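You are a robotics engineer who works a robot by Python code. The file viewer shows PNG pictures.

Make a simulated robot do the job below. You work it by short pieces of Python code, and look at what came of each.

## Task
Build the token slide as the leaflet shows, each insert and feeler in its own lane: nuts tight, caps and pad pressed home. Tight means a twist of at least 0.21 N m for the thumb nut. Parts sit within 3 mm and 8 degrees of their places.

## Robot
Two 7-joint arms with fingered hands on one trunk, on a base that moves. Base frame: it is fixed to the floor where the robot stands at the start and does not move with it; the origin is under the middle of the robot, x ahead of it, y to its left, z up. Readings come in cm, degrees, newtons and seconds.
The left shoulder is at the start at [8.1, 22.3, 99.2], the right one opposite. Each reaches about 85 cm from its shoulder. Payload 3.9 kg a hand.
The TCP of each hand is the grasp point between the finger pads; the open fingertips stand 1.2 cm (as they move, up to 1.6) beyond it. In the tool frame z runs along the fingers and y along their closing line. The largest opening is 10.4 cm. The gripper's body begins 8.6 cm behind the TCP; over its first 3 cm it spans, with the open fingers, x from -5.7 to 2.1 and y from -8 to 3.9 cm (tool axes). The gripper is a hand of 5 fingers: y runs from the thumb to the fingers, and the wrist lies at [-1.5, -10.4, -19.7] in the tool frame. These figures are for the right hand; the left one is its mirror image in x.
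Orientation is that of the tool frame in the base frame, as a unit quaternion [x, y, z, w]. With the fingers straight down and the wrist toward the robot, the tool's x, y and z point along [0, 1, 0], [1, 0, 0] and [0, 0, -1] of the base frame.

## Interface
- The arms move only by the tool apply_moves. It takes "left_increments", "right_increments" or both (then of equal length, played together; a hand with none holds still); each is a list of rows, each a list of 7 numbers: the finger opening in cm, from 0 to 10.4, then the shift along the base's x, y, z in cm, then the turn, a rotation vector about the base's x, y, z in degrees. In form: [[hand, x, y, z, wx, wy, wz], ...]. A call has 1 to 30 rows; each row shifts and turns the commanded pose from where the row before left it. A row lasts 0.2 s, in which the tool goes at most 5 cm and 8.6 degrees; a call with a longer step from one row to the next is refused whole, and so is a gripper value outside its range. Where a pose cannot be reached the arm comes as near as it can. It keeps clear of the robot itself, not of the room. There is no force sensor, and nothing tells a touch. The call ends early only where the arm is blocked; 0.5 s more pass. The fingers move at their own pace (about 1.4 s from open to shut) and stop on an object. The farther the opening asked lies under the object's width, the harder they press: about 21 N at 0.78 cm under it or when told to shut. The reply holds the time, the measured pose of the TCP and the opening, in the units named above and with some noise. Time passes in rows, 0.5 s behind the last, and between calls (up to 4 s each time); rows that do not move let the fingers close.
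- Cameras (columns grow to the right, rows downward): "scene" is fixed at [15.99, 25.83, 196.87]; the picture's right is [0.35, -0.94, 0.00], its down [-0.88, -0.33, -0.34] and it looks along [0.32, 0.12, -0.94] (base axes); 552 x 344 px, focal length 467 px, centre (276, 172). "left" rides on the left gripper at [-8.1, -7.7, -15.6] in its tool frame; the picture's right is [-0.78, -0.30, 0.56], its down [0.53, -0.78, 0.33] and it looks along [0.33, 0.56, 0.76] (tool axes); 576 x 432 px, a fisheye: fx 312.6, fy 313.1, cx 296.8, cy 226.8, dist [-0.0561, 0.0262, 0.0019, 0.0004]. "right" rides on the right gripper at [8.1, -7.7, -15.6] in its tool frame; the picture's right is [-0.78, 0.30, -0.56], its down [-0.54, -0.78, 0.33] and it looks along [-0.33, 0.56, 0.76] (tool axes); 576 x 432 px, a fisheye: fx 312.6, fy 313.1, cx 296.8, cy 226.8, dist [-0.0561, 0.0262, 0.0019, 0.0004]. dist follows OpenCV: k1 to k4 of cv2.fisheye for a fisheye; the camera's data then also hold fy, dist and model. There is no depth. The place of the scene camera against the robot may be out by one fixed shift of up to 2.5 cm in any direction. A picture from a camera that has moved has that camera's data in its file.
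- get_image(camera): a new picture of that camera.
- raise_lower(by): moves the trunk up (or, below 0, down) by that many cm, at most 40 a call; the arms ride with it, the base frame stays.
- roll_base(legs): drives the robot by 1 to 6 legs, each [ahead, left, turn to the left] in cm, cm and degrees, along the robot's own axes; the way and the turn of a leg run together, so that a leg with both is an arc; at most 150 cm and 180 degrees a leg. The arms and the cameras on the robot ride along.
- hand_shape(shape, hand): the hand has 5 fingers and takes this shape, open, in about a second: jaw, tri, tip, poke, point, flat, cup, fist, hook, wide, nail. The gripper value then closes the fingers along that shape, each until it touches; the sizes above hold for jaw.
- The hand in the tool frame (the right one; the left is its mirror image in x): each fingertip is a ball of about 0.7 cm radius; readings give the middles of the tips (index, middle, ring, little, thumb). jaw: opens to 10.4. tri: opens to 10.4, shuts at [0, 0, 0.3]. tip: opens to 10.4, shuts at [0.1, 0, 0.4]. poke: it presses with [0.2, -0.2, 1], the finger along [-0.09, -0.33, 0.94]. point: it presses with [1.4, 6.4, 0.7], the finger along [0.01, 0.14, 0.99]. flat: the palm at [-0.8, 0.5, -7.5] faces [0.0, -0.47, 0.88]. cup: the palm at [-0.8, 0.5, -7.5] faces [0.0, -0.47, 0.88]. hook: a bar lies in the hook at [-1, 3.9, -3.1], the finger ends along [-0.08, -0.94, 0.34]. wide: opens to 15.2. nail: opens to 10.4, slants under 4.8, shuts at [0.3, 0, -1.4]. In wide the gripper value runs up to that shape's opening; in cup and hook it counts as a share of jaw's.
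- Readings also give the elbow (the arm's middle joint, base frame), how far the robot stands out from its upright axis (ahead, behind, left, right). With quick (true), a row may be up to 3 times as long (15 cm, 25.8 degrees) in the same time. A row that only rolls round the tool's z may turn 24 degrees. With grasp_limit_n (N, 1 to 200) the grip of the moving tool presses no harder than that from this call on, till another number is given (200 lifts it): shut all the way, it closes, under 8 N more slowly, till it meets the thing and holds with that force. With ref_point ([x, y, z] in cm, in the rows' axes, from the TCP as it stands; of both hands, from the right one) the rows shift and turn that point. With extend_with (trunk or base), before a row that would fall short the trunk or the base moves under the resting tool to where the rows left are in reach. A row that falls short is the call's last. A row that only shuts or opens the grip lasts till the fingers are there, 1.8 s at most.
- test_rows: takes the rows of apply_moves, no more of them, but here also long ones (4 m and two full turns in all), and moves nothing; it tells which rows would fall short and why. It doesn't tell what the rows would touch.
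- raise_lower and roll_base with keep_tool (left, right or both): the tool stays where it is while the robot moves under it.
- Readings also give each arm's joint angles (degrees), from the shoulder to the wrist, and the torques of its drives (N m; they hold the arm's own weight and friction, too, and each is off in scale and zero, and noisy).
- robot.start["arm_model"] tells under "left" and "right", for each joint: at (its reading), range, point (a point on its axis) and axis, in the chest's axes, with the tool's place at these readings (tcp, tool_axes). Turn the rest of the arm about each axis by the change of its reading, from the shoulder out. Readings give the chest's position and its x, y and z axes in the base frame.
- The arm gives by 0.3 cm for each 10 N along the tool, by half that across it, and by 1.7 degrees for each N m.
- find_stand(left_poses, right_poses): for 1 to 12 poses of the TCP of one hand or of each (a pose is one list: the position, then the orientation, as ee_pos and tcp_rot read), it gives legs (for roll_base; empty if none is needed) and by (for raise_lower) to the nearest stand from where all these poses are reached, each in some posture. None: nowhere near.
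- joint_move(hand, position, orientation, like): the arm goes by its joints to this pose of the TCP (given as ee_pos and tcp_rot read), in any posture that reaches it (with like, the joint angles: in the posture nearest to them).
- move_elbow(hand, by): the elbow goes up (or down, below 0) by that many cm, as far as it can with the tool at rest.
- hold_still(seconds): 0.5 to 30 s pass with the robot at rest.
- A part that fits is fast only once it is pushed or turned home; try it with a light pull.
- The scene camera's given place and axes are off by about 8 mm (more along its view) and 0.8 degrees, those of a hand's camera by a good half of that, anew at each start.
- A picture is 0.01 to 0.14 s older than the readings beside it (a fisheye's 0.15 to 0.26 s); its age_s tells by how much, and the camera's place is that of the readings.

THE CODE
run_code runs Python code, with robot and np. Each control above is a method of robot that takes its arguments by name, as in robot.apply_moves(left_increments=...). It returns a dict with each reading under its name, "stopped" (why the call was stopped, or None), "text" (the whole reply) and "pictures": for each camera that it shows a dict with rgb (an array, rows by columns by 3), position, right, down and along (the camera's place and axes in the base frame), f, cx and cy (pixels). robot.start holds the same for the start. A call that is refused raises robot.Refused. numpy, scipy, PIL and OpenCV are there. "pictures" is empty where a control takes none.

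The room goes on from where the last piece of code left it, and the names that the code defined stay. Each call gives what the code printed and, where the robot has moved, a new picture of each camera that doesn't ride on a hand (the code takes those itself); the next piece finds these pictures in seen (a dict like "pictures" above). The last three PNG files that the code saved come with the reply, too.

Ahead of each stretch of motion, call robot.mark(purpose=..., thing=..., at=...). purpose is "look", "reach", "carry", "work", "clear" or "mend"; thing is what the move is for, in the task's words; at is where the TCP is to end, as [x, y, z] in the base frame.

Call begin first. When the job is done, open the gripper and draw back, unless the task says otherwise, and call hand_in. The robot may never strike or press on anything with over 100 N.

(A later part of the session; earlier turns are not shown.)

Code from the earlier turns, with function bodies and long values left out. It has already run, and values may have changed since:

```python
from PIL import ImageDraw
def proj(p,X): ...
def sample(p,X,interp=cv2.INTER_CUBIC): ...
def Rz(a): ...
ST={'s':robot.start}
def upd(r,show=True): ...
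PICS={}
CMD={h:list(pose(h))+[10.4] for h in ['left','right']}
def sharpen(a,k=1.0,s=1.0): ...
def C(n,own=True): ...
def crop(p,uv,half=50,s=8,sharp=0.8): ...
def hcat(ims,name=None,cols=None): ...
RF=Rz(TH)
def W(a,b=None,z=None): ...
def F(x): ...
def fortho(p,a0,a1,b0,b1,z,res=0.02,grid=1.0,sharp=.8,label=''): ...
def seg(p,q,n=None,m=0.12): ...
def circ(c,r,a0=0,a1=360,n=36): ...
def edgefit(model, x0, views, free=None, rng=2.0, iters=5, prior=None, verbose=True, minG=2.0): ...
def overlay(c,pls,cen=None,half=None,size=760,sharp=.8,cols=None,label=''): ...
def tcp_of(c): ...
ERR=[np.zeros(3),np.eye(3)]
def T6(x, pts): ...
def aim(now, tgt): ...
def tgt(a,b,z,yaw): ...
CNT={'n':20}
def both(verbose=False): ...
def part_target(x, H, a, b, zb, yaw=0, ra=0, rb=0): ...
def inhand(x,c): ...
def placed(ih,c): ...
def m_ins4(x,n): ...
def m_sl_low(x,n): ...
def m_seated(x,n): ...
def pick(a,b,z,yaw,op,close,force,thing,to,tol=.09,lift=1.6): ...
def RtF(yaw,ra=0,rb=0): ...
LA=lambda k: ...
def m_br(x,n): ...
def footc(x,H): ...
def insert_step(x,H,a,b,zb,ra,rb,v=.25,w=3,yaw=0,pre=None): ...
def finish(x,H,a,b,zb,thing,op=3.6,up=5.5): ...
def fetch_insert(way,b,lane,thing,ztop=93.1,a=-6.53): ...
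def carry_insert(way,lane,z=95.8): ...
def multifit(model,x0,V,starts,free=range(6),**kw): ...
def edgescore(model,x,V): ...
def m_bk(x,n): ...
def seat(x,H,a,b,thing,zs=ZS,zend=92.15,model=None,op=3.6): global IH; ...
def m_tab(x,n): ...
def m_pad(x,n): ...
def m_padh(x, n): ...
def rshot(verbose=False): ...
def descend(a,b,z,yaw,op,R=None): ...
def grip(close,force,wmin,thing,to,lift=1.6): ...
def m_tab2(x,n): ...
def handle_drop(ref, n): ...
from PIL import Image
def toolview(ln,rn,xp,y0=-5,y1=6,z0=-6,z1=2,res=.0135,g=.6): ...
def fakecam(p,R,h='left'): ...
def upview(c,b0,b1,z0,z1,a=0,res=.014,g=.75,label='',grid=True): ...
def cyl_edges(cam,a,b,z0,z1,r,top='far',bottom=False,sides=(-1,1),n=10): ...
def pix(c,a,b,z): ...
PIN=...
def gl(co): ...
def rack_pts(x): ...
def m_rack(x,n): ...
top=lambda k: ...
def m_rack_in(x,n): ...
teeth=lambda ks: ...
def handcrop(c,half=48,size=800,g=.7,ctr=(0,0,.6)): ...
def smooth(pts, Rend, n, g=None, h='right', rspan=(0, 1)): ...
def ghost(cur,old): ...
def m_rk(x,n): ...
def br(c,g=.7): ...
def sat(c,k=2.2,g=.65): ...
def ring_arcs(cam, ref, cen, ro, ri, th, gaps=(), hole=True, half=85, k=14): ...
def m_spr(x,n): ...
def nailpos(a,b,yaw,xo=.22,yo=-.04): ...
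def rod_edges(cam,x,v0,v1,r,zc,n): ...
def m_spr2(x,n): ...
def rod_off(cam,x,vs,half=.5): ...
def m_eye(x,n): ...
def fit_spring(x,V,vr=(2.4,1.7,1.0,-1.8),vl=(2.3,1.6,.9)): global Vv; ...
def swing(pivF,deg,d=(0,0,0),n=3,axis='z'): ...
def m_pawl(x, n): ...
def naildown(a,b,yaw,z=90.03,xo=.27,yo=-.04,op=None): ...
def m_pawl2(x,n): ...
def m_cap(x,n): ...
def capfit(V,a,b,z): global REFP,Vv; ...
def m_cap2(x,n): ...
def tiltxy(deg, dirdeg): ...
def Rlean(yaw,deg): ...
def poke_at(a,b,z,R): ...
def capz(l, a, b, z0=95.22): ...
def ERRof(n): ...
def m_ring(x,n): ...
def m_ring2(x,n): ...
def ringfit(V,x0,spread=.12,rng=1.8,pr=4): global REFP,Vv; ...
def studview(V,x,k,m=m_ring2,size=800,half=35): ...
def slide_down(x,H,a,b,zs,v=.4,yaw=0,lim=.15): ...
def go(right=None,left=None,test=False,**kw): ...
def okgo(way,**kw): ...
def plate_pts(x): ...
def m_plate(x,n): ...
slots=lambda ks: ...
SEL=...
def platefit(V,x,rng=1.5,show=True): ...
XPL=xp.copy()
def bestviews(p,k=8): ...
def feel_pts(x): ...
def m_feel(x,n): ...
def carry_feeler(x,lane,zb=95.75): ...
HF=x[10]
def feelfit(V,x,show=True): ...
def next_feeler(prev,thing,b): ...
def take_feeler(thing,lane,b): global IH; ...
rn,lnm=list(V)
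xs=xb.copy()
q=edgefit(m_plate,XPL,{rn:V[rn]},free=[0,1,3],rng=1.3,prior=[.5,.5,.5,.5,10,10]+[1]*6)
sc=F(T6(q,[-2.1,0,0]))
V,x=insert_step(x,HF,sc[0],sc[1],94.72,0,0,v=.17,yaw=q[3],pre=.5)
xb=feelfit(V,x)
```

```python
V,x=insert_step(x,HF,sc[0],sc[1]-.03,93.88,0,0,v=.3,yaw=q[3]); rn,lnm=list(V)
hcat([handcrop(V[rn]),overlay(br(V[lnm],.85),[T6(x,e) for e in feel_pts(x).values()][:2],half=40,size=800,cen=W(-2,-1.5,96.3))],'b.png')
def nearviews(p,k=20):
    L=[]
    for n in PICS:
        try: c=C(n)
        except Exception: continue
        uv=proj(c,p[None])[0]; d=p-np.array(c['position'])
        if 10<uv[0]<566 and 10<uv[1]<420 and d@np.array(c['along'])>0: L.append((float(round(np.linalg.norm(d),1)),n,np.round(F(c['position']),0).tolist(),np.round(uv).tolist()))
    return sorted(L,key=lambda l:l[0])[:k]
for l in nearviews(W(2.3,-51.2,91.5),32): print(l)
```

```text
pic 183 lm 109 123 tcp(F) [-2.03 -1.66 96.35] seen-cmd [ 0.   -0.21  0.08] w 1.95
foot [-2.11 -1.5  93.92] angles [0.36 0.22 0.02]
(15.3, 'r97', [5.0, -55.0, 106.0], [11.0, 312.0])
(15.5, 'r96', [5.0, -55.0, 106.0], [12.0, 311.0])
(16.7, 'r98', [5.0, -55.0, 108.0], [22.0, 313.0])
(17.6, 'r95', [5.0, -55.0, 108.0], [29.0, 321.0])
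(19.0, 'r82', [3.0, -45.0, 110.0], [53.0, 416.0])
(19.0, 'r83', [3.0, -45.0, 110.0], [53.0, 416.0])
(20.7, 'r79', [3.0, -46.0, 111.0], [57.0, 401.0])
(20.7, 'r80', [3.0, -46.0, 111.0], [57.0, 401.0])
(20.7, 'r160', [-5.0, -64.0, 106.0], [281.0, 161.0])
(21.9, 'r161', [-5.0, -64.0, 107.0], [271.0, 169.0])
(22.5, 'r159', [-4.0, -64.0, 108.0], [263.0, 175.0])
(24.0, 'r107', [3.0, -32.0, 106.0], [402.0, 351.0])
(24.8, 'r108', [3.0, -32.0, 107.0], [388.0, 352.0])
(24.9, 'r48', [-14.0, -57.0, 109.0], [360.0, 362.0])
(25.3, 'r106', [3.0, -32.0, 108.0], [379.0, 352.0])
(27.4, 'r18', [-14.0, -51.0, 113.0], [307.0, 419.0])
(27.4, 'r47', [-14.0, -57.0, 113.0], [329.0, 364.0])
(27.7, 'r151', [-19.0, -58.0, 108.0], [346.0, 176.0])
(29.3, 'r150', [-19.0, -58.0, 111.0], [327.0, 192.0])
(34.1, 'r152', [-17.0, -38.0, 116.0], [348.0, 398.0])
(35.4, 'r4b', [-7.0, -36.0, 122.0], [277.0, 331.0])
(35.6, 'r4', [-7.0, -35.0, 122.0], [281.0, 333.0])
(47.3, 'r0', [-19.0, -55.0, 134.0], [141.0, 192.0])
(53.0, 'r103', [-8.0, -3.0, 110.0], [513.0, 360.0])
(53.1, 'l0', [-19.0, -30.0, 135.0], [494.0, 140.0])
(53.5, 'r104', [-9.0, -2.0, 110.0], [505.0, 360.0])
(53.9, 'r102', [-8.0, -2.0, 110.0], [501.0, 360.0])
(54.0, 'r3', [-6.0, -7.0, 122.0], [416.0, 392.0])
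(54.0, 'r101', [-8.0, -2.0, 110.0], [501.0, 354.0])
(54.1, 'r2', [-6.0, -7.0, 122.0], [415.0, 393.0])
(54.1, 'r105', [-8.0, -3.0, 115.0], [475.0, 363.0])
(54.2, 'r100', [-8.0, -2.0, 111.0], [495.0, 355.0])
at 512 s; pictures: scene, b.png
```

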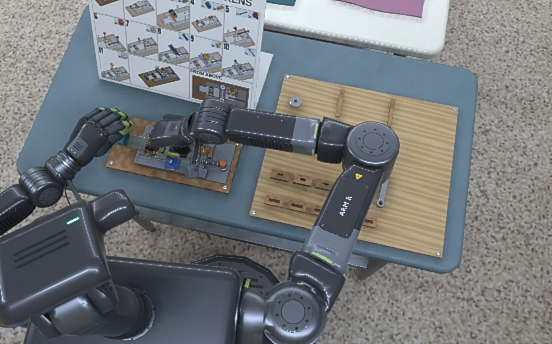

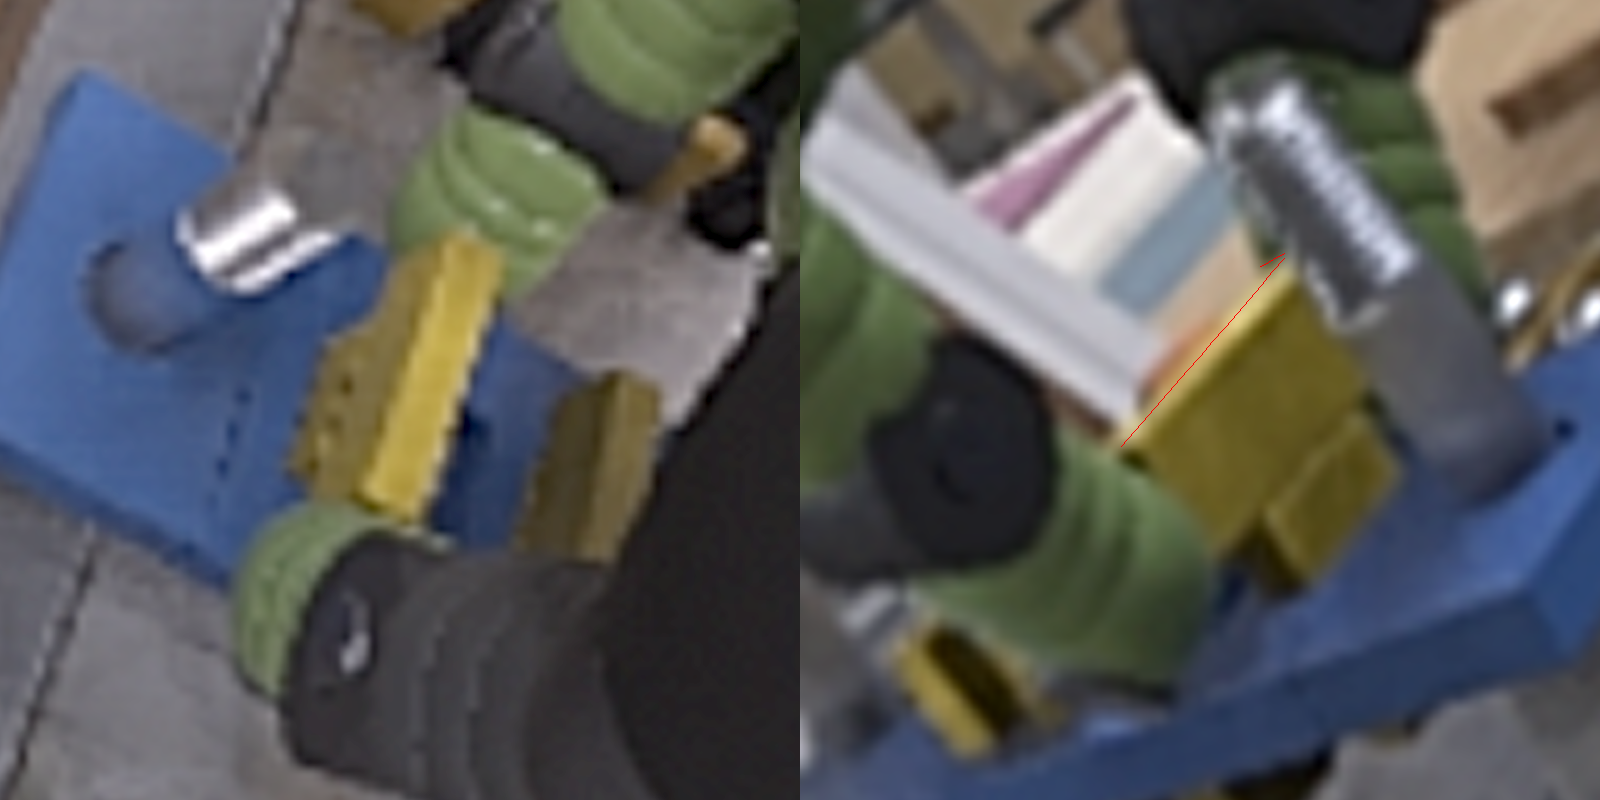

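```python
ims=[]
for n in ['r97','r95','r82','r160','r159','r107','r106','r48','r151']:
    c=C(n); im,_=crop(br(c,.8),proj(c,W(2.3,-51.2,91.6)),int(1900/np.linalg.norm(W(2.3,-51.2,91.6)-c['position'])),520/2/int(1900/np.linalg.norm(W(2.3,-51.2,91.6)-c['position']))); ImageDraw.Draw(im).text((3,3),n,fill=(0,255,255)); ims.append(im)
hcat(ims,'a.png',3)
```

```text
at 512 s; pictures: a.png
```

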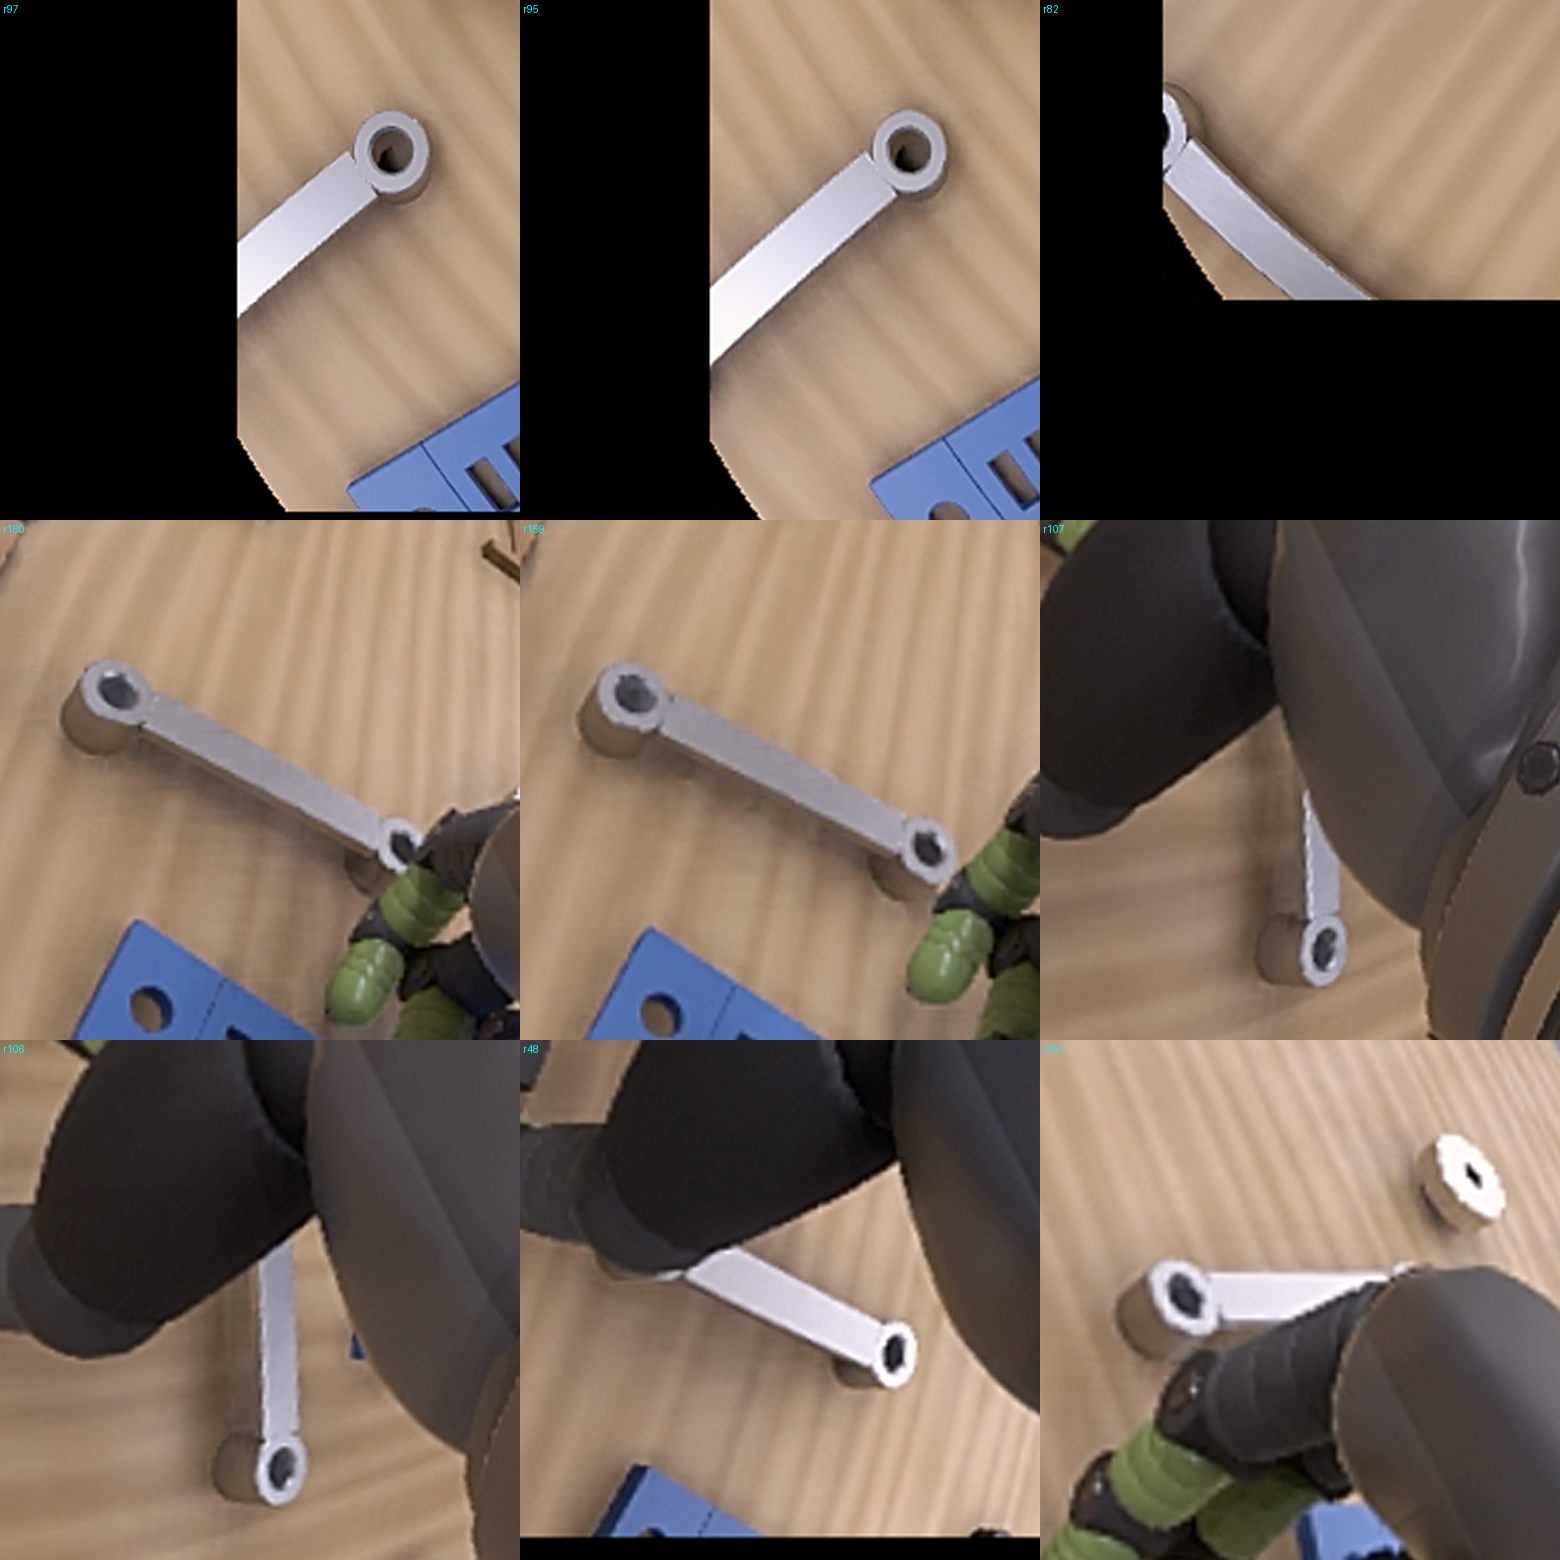

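```python
def link_pts(x,cam=None):
    ro,ri,H,bw,bt,hs=x[6:12]; E={}
    for s in (-1,1):
        t0=0 if s>0 else 180
        E['out%+d'%s]=circ((hs*s,0,0),ro,t0-135,t0+135,24); E['in%+d'%s]=circ((hs*s,0,0),ri,0,340,16)
        E['bar%+d'%s]=seg((-hs+ro,s*bw,0),(hs-ro,s*bw,0),30,.2); E['barB%+d'%s]=seg((-hs+ro,s*bw,-bt),(hs-ro,s*bw,-bt),30,.3)
        if cam is not None:
            cl=Rz(REFL[3]).T@(F(cam['position'])-REFL[:3])-[hs*s,0,0]; ph=np.degrees(np.arctan2(cl[1],cl[0]))
            E['bot%+d'%s]=circ((hs*s,0,-H),ro,ph-65,ph+65,14)
            for q,nm in ((-1,'R'),(1,'L')):
                u=np.radians(ph+q*88); p=np.array([hs*s+ro*np.cos(u),ro*np.sin(u),0]); E['sil%s%+d'%(nm,s)]=seg(p-[0,0,.15],p-[0,0,H],7,.1)
    return E
def m_link(x,n):
    E=link_pts(x,CV[n]); return [T6(x,E[q] if isinstance(q,str) else E[q[0]][q[1]]) for q in SEL[n]]
CV={n:C(n) for n in ['r97','r95','r160','r159','r161','r106','r107','r48','r151','r82']}
xl=np.array([2.335,-51.22,92.15,-2.5,0,0,.9,.5,1.4,.6,.4,4.0]); REFL=xl.copy()
for n in ['r97','r95']: SEL[n]=['out+1','in+1',('bar+1',slice(12,30)),('bar-1',slice(12,30))]
for n in ['r160','r161']: SEL[n]=['out-1','in-1','bot-1','bar+1','bar-1']
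SEL['r159']=['out-1','in-1','bot-1','bar+1','bar-1','in+1','out+1']
for n in ['r106','r107']: SEL[n]=['out-1','in-1','bot-1',('bar+1',slice(0,12)),('bar-1',slice(0,12))]
SEL['r48']=['out+1','in+1',('bar+1',slice(10,30)),('bar-1',slice(10,30))]
SEL['r151']=['out-1','in-1','bot-1',('bar+1',slice(0,20))]
SEL['r82']=[('bar+1',slice(0,20)),('bar-1',slice(0,20))]
xl=edgefit(m_link,xl,CV,free=[0,1,2,3,6,7,8,9,11],rng=2,prior=[1,1,1,5,5,5,.3,.3,.3,.3,.3,.3])
hcat([overlay(br(CV[n],.85),m_link(xl,n),size=520,label=n) for n in list(CV)[:9]],'a.png',3)
print(F(T6(xl,[[4,0,0],[-4,0,0]])))
```

```text
fit [  2.28 -51.3   92.07  -3.18   0.     0.     0.86   0.49   1.36   0.58   0.4    3.99] sd [0.   0.   0.   0.04 0.   0.01 0.01 0.   0.  ] rms 0.33
[[  6.28 -51.52  92.07]
 [ -1.71 -51.07  92.07]]
at 512 s; pictures: a.png
```

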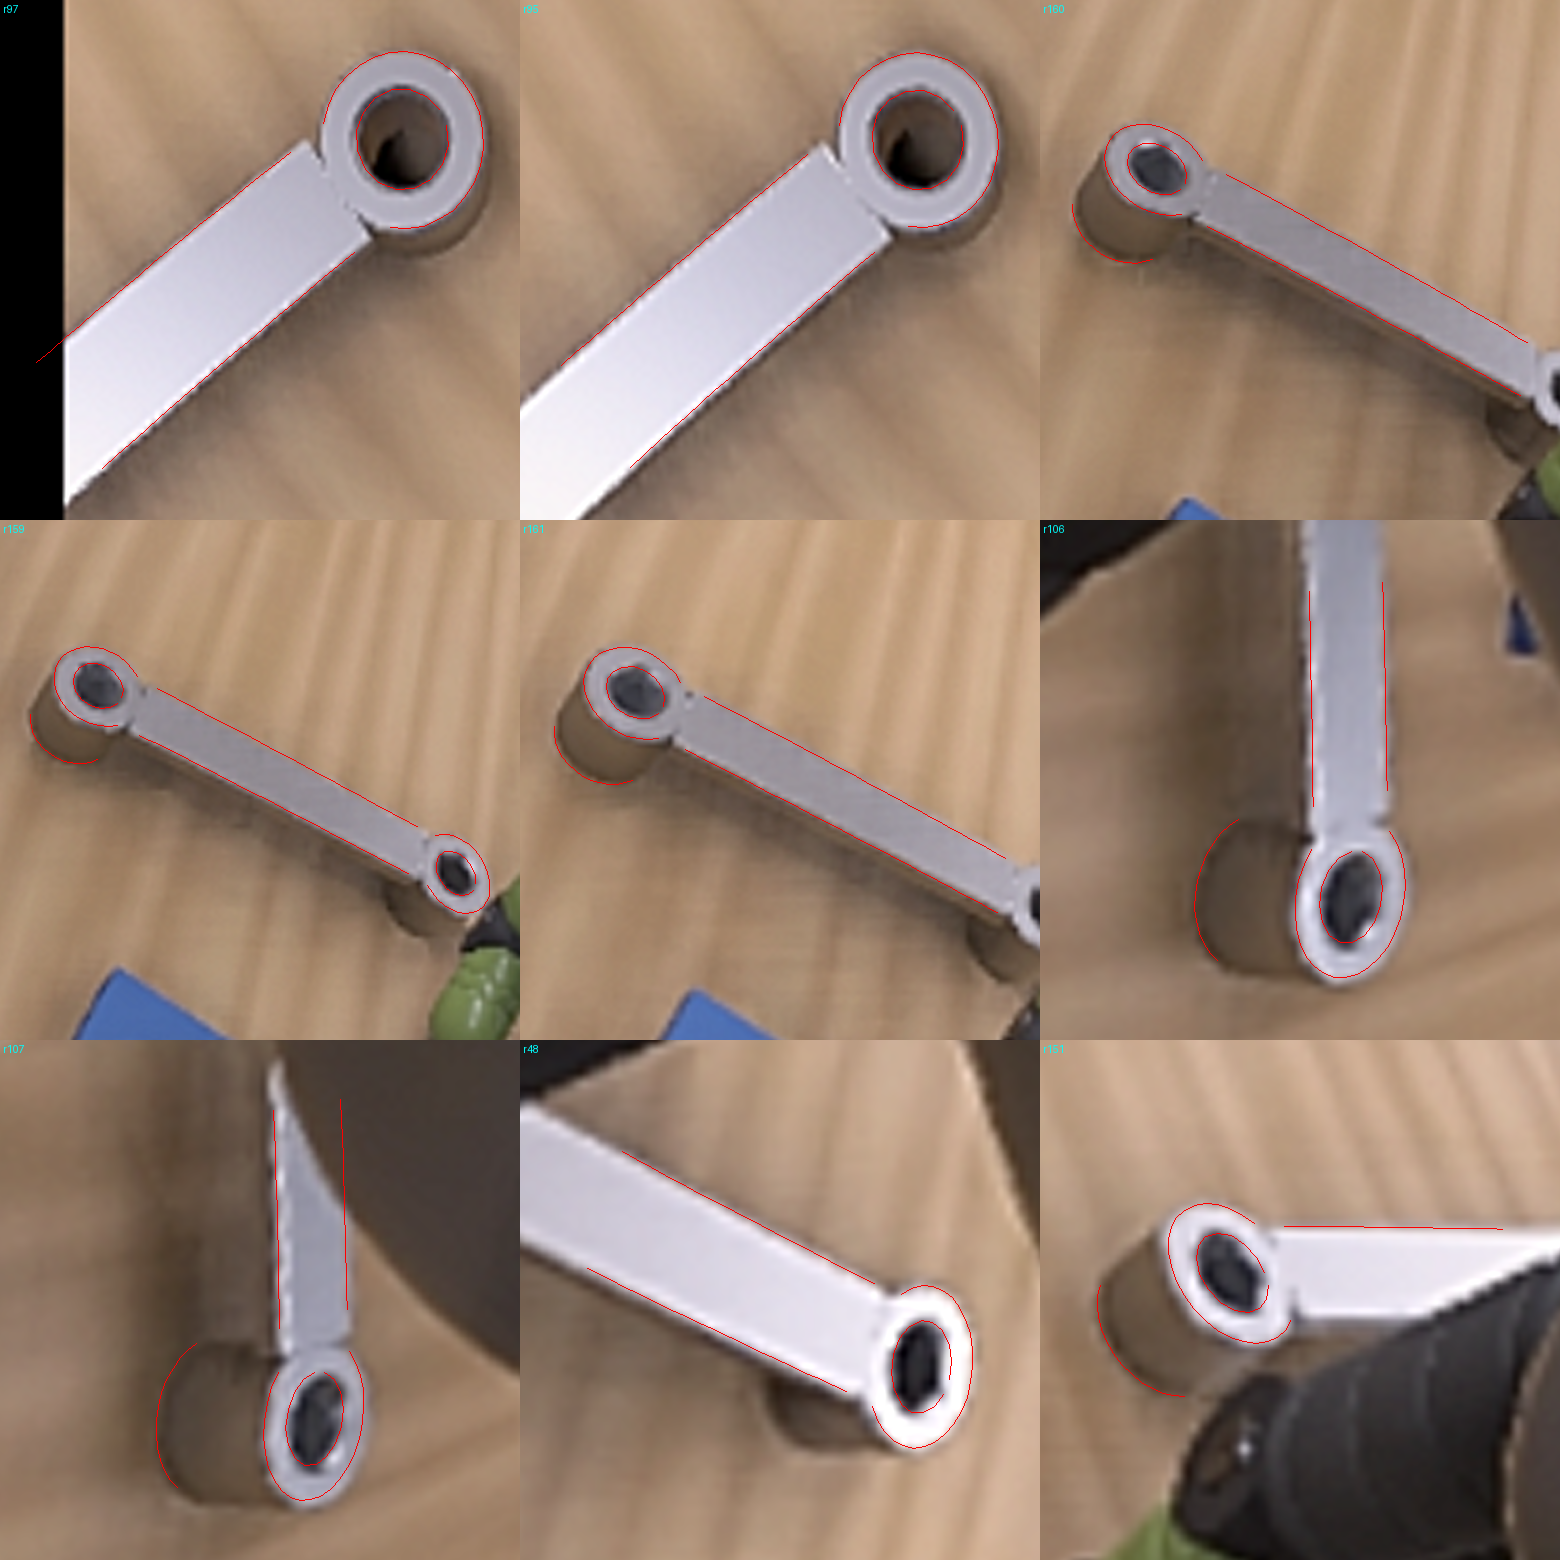

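```python
def sideview(c,x,yoff,u0=-5.2,u1=5.2,z0=-2,z1=.6,res=.008,g=.7):
    u=np.arange(u0,u1,res); z=np.arange(z1,z0,-res); Z,U=np.meshgrid(z,u,indexing='ij')
    q=dict(c); q['rgb']=sharpen(c['rgb'],.8)
    im=sample(q,T6(x,np.stack([U,np.full_like(U,yoff),Z],-1))).astype(float); lo,hi=np.percentile(im,[1,75]); im=Image.fromarray((255*np.clip((im-lo)/(hi-lo),0,1)).astype(np.uint8)); d=ImageDraw.Draw(im)
    for zz in np.arange(np.ceil(z0*5)/5,z1,.2): d.text((1,(z1-zz)/res-5),'%.1f'%zz,fill=(255,255,0)); d.line([(30,(z1-zz)/res),(45,(z1-zz)/res)],fill=(255,0,0)); d.line([(im.width/2,(z1-zz)/res),(im.width/2+8,(z1-zz)/res)],fill=(255,0,0))
    return im
hcat([sideview(CV['r160'],xl,-.6),sideview(CV['r159'],xl,-.6),sideview(CV['r107'],xl,.6)],'a.png',1)
```

```text
at 512 s; pictures: a.png
```

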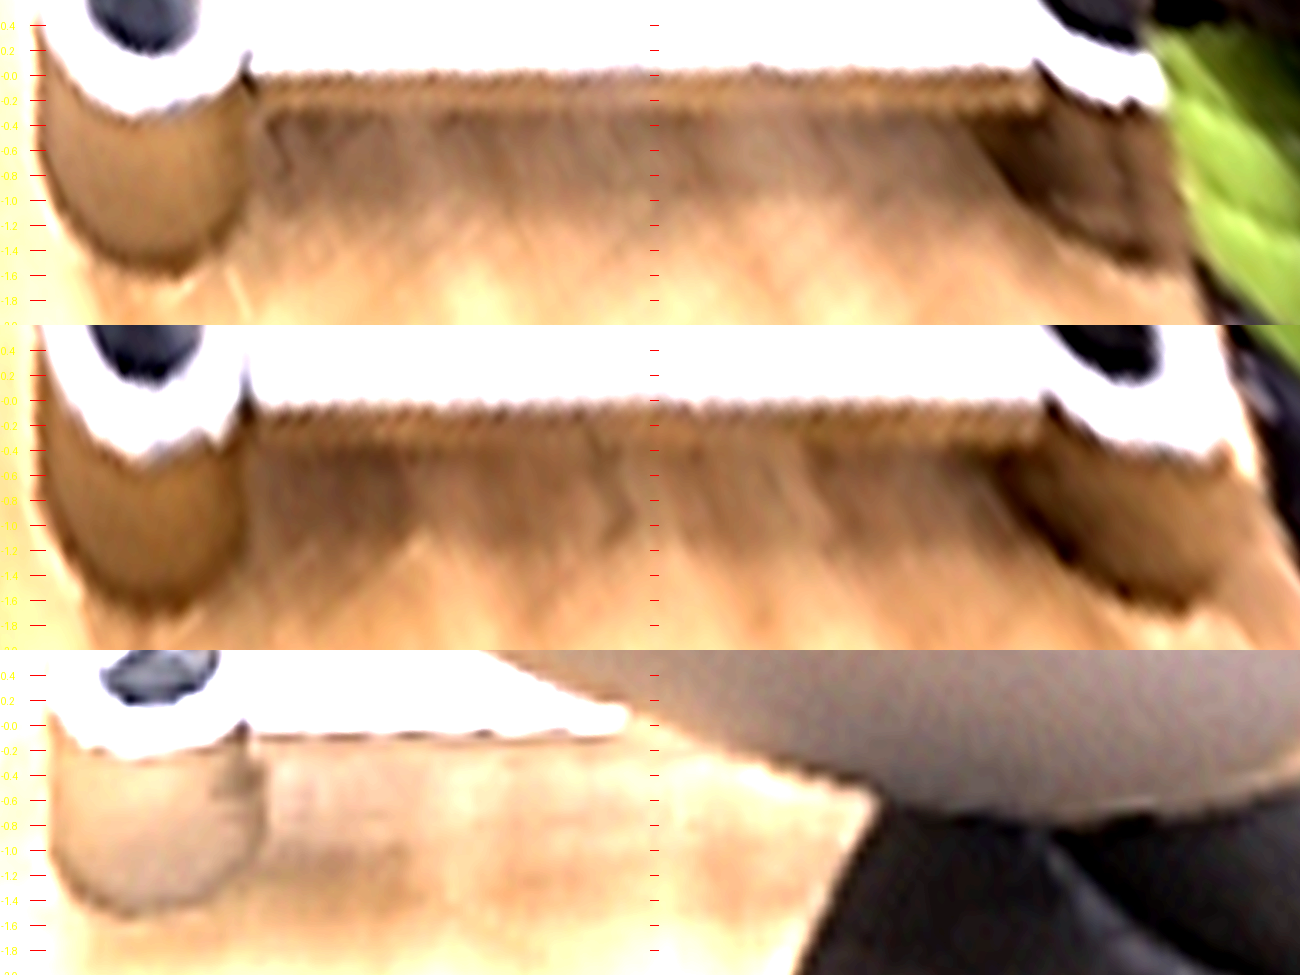

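```python
xl[10]=.3
p0=CMD['right'][0].copy()
robot.mark(purpose='clear',thing='third feeler',at=list(p0+[0,0,3.5]))
go(right=[(None,None,2.9),(None,None,3.4),(p0+[0,0,.6],None,3.4,.6),(p0+[0,0,2.0],None,3.4,1.4)],show=False)
robot.mark(purpose='reach',thing='grey link',at=list(W(2.28,-51.3,92.27)))
ERR[0]=RF@[-.03,-.17,.15]; ERR[1]=np.eye(3); p_,R_=tgt(2.28,-51.3,95.3,86.8)
okgo(smooth([W(-1.2,-5,99.9),W(1.8,-22,100),W(2.3,-44,98.6),p_],R_,16,3.4),show=False)
r=robot.hand_shape(shape='tri',hand='right'); upd(r,False); CMD['right'][2]=10.4
V=both(); rn,lnm=list(V); print(ST['s']['right_fingertips'])
CV[rn]=V[rn]; SEL[rn]=['out-1','in-1','bot-1',('bar+1',slice(0,22)),('bar-1',slice(0,22))]
xl2=edgefit(m_link,xl,{rn:V[rn]},free=[0,1,3],rng=2)
hcat([overlay(br(V[rn],.85),m_link(xl2,rn),size=800,half=80),overlay(br(V[lnm],.85),m_plate(XPL,'l166'),half=55,size=800,cen=W(0,-1.5,95.3))],'a.png')
```

```text
pic 184 lm 321 171 tcp(F) [  2.24 -51.28  95.26] seen-cmd [-0.07 -0.15  0.11] w 10.32
[[0.78, 5.81, 0.3], [-0.91, 5.93, 0.36], [-2.5, -0.66, -5.51], [-3.59, -0.79, -6.19], [0.0, -6.02, 0.22]]
fit [  2.26 -51.33  92.07  -2.62   0.     0.     0.86   0.49   1.36   0.58   0.3    3.99] sd [0.01 0.01 0.18] rms 0.28
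at 520 s; pictures: scene, a.png
```

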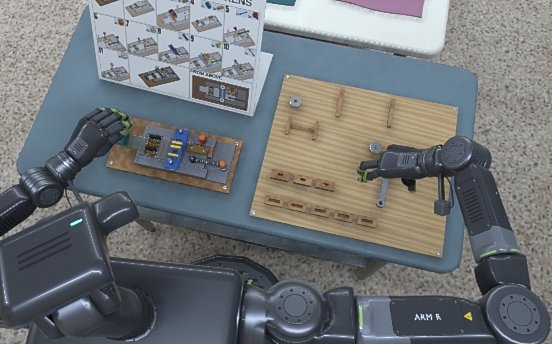

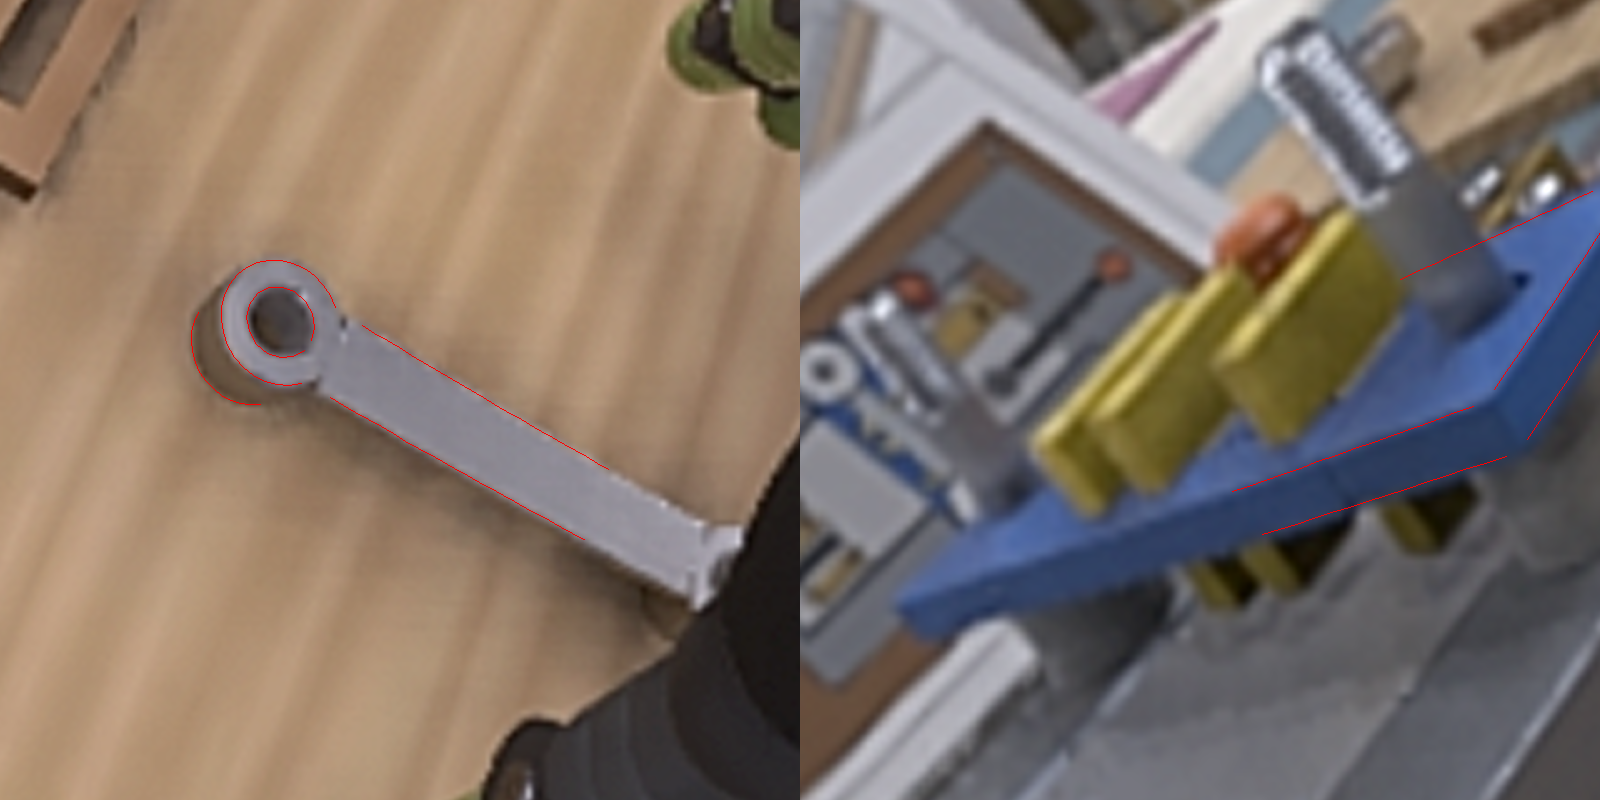

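```python
p_,R_=tgt(2.27,-51.3,92.29,87.1)
go(right=[(p_+[0,0,2.6],R_,7.5,.6),(p_+[0,0,2.2],R_,5.5,.6),(p_+[0,0,1.8],R_,3.4,.6),(p_+[0,0,1.4],R_,2.4,.6),(p_+[0,0,.9],R_,2.4,.6),(p_,R_,2.4,.45)],show=False)
c=rshot(); print(ST['s']['right_fingertips']); rn='r%d'%(CNT['n']-1); CV[rn]=c; SEL[rn]=SEL['r184']
xl3=edgefit(m_link,xl2,{rn:c},free=[0,1,3],rng=2)
t,R=tcp_of(c); print([F(t+R@np.array(f_)) for f_ in ST['s']['right_fingertips']])
hcat([handcrop(c,half=80),fortho(br(c),-3,6,-55.3,-47.3,91.92,res=.011)],'a.png')
```

```text
r185 lm 296 tcp [  2.34 -51.27  92.31] seen-cmd [ 0.   -0.13  0.13] w 2.43
[[0.9, 1.86, 0.38], [-0.91, 1.91, 0.42], [-2.44, -0.68, -5.55], [-3.56, -0.78, -6.25], [-0.12, -1.98, 0.31]]
fit [  2.25 -51.31  92.07  -2.51   0.     0.     0.86   0.49   1.36   0.58   0.3    3.99] sd [0.01 0.01 0.16] rms 0.33
[array([  1.55, -49.37,  91.91]), array([  3.36, -49.42,  91.87]), array([  4.74, -52.04,  97.86]), array([  5.86, -52.2 ,  98.56]), array([  2.36, -53.26,  92.01])]
at 523 s; pictures: scene, a.png
```

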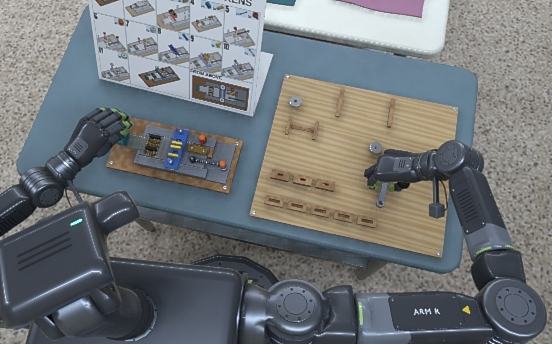

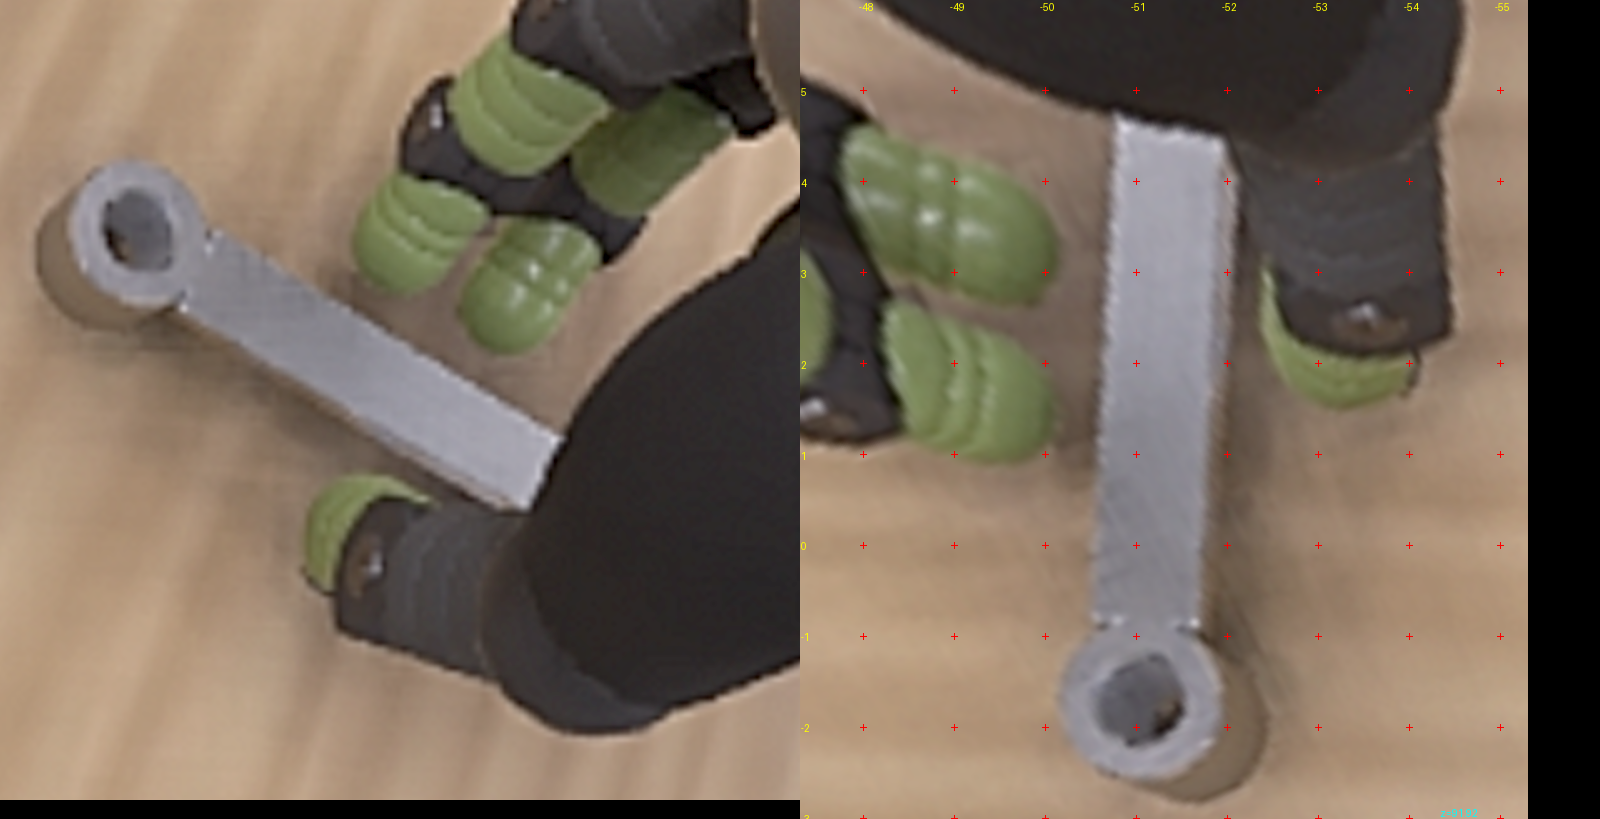

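```python
way=grip(0.0,6,.4,'grey link',W(0,-1.54,97.4),lift=1.5)
go(right=[(way[0][0],None,None,.6)],show=False)
c=rshot(); print(ST['s']['right_fingertips']); rn='r%d'%(CNT['n']-1); CV[rn]=c
SEL[rn]=['out-1','in-1','bot-1',('bar+1',slice(0,22)),('bar-1',slice(0,12))]
x=xl3.copy(); x[2]+=1.5
x=edgefit(m_link,x,{rn:c},free=range(6),rng=3,prior=[.3,.3,.1,5,5,5]+[1]*6)
hcat([overlay(br(c,.85),m_link(x,rn),size=800,half=80),ghost(c,C('r185')) if False else handcrop(c,half=80)],'a.png')
```

```text
closed 0.75 [0.77, 1.24, 0.36] [-0.03, -1.05, 0.3]
r186 lm 319 tcp [  2.31 -51.3   93.78] seen-cmd [-0.03 -0.15  0.1 ] w 1.0
[[0.85, 1.2, 0.43], [-0.92, 1.23, 0.33], [-2.49, -0.54, -6.51], [-3.75, -0.54, -7.12], [-0.03, -1.05, 0.3]]
fit [  2.19 -51.15  93.59  -3.13  -0.24   0.38   0.86   0.49   1.36   0.58   0.3    3.99] sd [0.03 0.07 0.13 0.51 1.03 0.88] rms 0.34
at 526 s; pictures: scene, a.png
```

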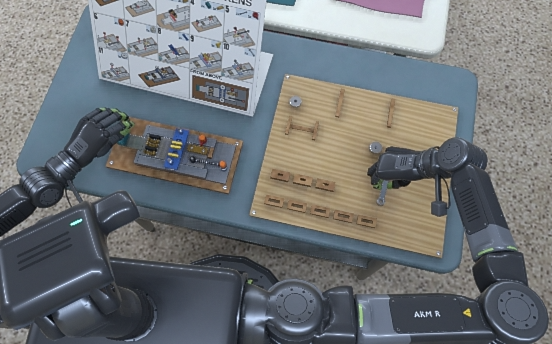

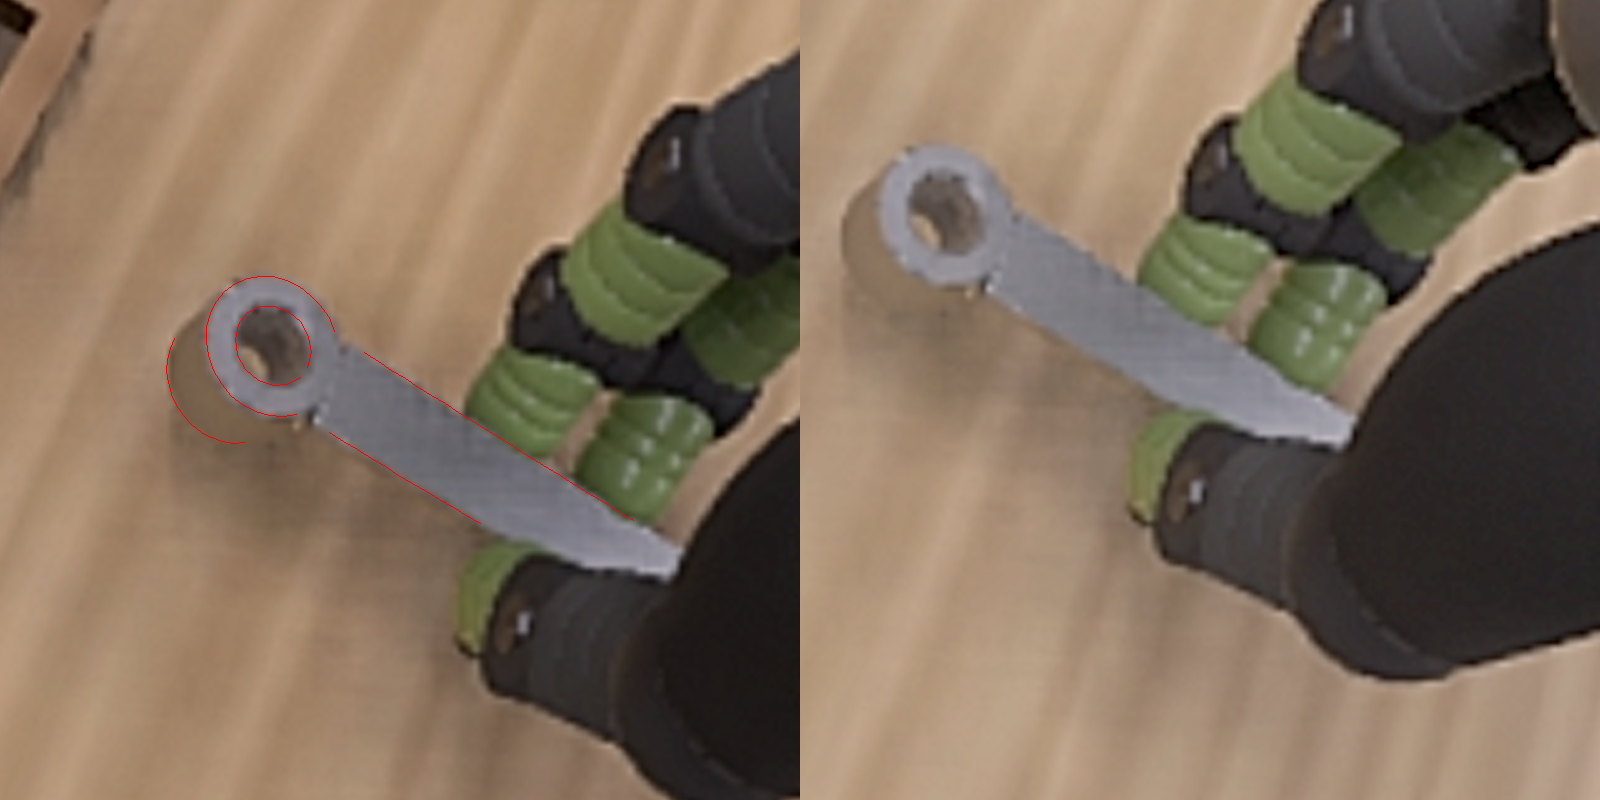

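```python
IH=inhand(x,c); HL=1.36
ERRn=RF@[-.03,-.19,.14]
t6=part_target(x,HL,-0.005,-1.535,98.4,yaw=0.05); p_,R_=aim(x,t6); p_=p_+ERR[0]-ERRn
okgo(smooth([W(2.3,-48,96.5),W(2.0,-30,100.2),W(.6,-8,101.3),p_+RF@[0,-1,.9],p_],R_,19,None),show=False); ERR[0]=ERRn
V=both(); rn,lnm=list(V); x=np.r_[placed(IH,V[rn]),x[6:]]; print(x); CV.update(V); REFL=x.copy(); print(ST['s']['right_fingertips'])
SEL[rn]=['out-1','in-1','bot-1',('bar+1',slice(0,22)),('bar-1',slice(0,12))]
SEL[lnm]=['bot-1','silL-1','silR-1','bot+1','silL+1','silR+1','out-1']
hcat([overlay(br(V[n],.85),m_link(x,n),size=800,half=70) for n in V],'a.png')
```

```text
pic 187 lm 139 106 tcp(F) [ 0.1  -1.69 99.88] seen-cmd [-0.05 -0.21  0.07] w 0.99
[-0.03 -1.55 99.7   0.04  0.1   0.22  0.86  0.49  1.36  0.58  0.3   3.99]
[[0.85, 1.2, 0.43], [-0.92, 1.23, 0.33], [-2.49, -0.54, -6.51], [-3.75, -0.54, -7.12], [-0.03, -1.05, 0.3]]
at 531 s; pictures: scene, a.png
```

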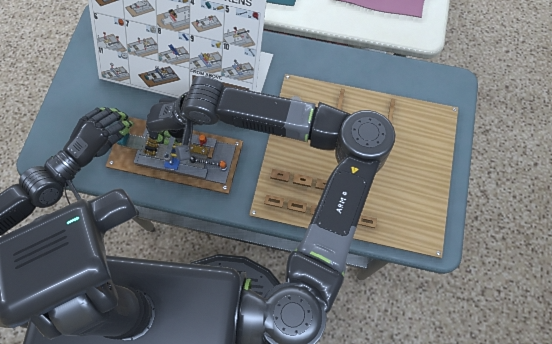

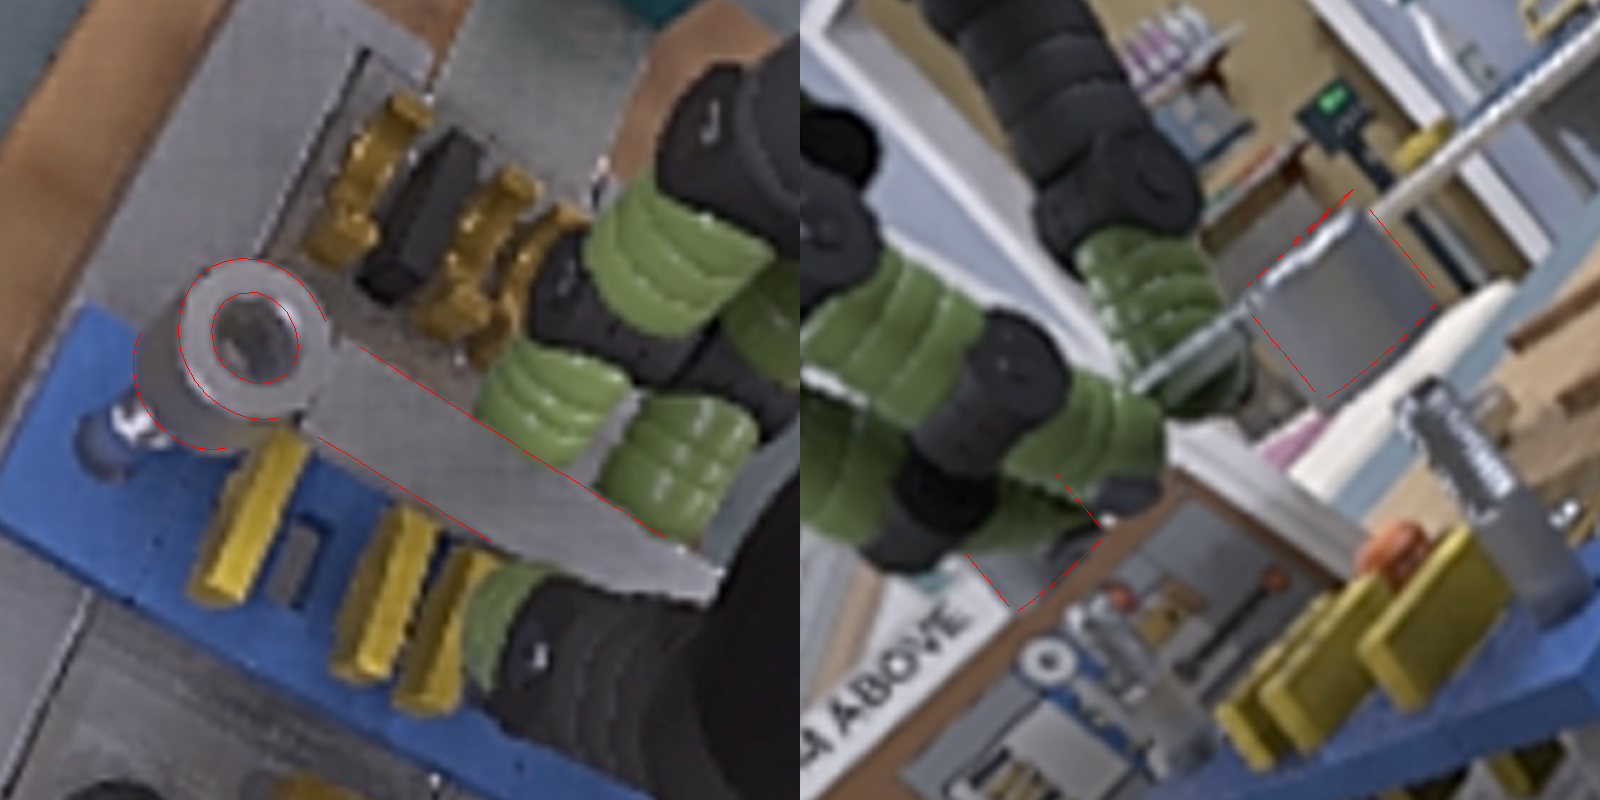

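```python
LR=['out-1','in-1','bot-1',('bar+1',slice(0,22)),('bar-1',slice(0,12))]
LL=['bot-1','silL-1','silR-1','bot+1',('silL+1',slice(3,7))]
def linkfit(V,x,rng=2,show=True):
    global REFL
    rn,lnm=list(V); CV.update(V); REFL=x.copy(); SEL[rn],SEL[lnm]=LR,LL
    x2=edgefit(m_link,x,V,free=range(6),rng=rng,prior=[.3,.3,.3,3,3,3]+[1]*6)
    print('bottom holes',F(T6(x2,[[4,0,-HL],[-4,0,-HL]])))
    def st(n): return [e for s in ('studN','studF') for e in cyl_edges(V[n],PIN[s][0],PIN[s][1],95.1,97.6,.4,top=None)]
    if show: hcat([overlay(br(V[n],.85),m_link(x2,n)+st(n),size=800,half=h_,label=n,cen=cen) for n,h_,cen in ((rn,50,W(-2.5,-1.5,98.5)),(lnm,55,W(-1,-1.5,97.6)))],'a.png')
    return x2
x2=linkfit(V,x); print(PIN['studN'],PIN['studF'])
```

```text
fit [ 0.02 -1.53 99.61 -0.38 -1.05 -0.65  0.86  0.49  1.36  0.58  0.3   3.99] sd [0.01 0.01 0.01 0.21 0.66 0.12] rms 0.38
bottom holes [[ 4.04 -1.58 98.3 ]
 [-3.96 -1.53 98.21]]
(-4.02, -1.54, 97.6) (4.01, -1.53, 97.6)
at 531 s; pictures: a.png
```

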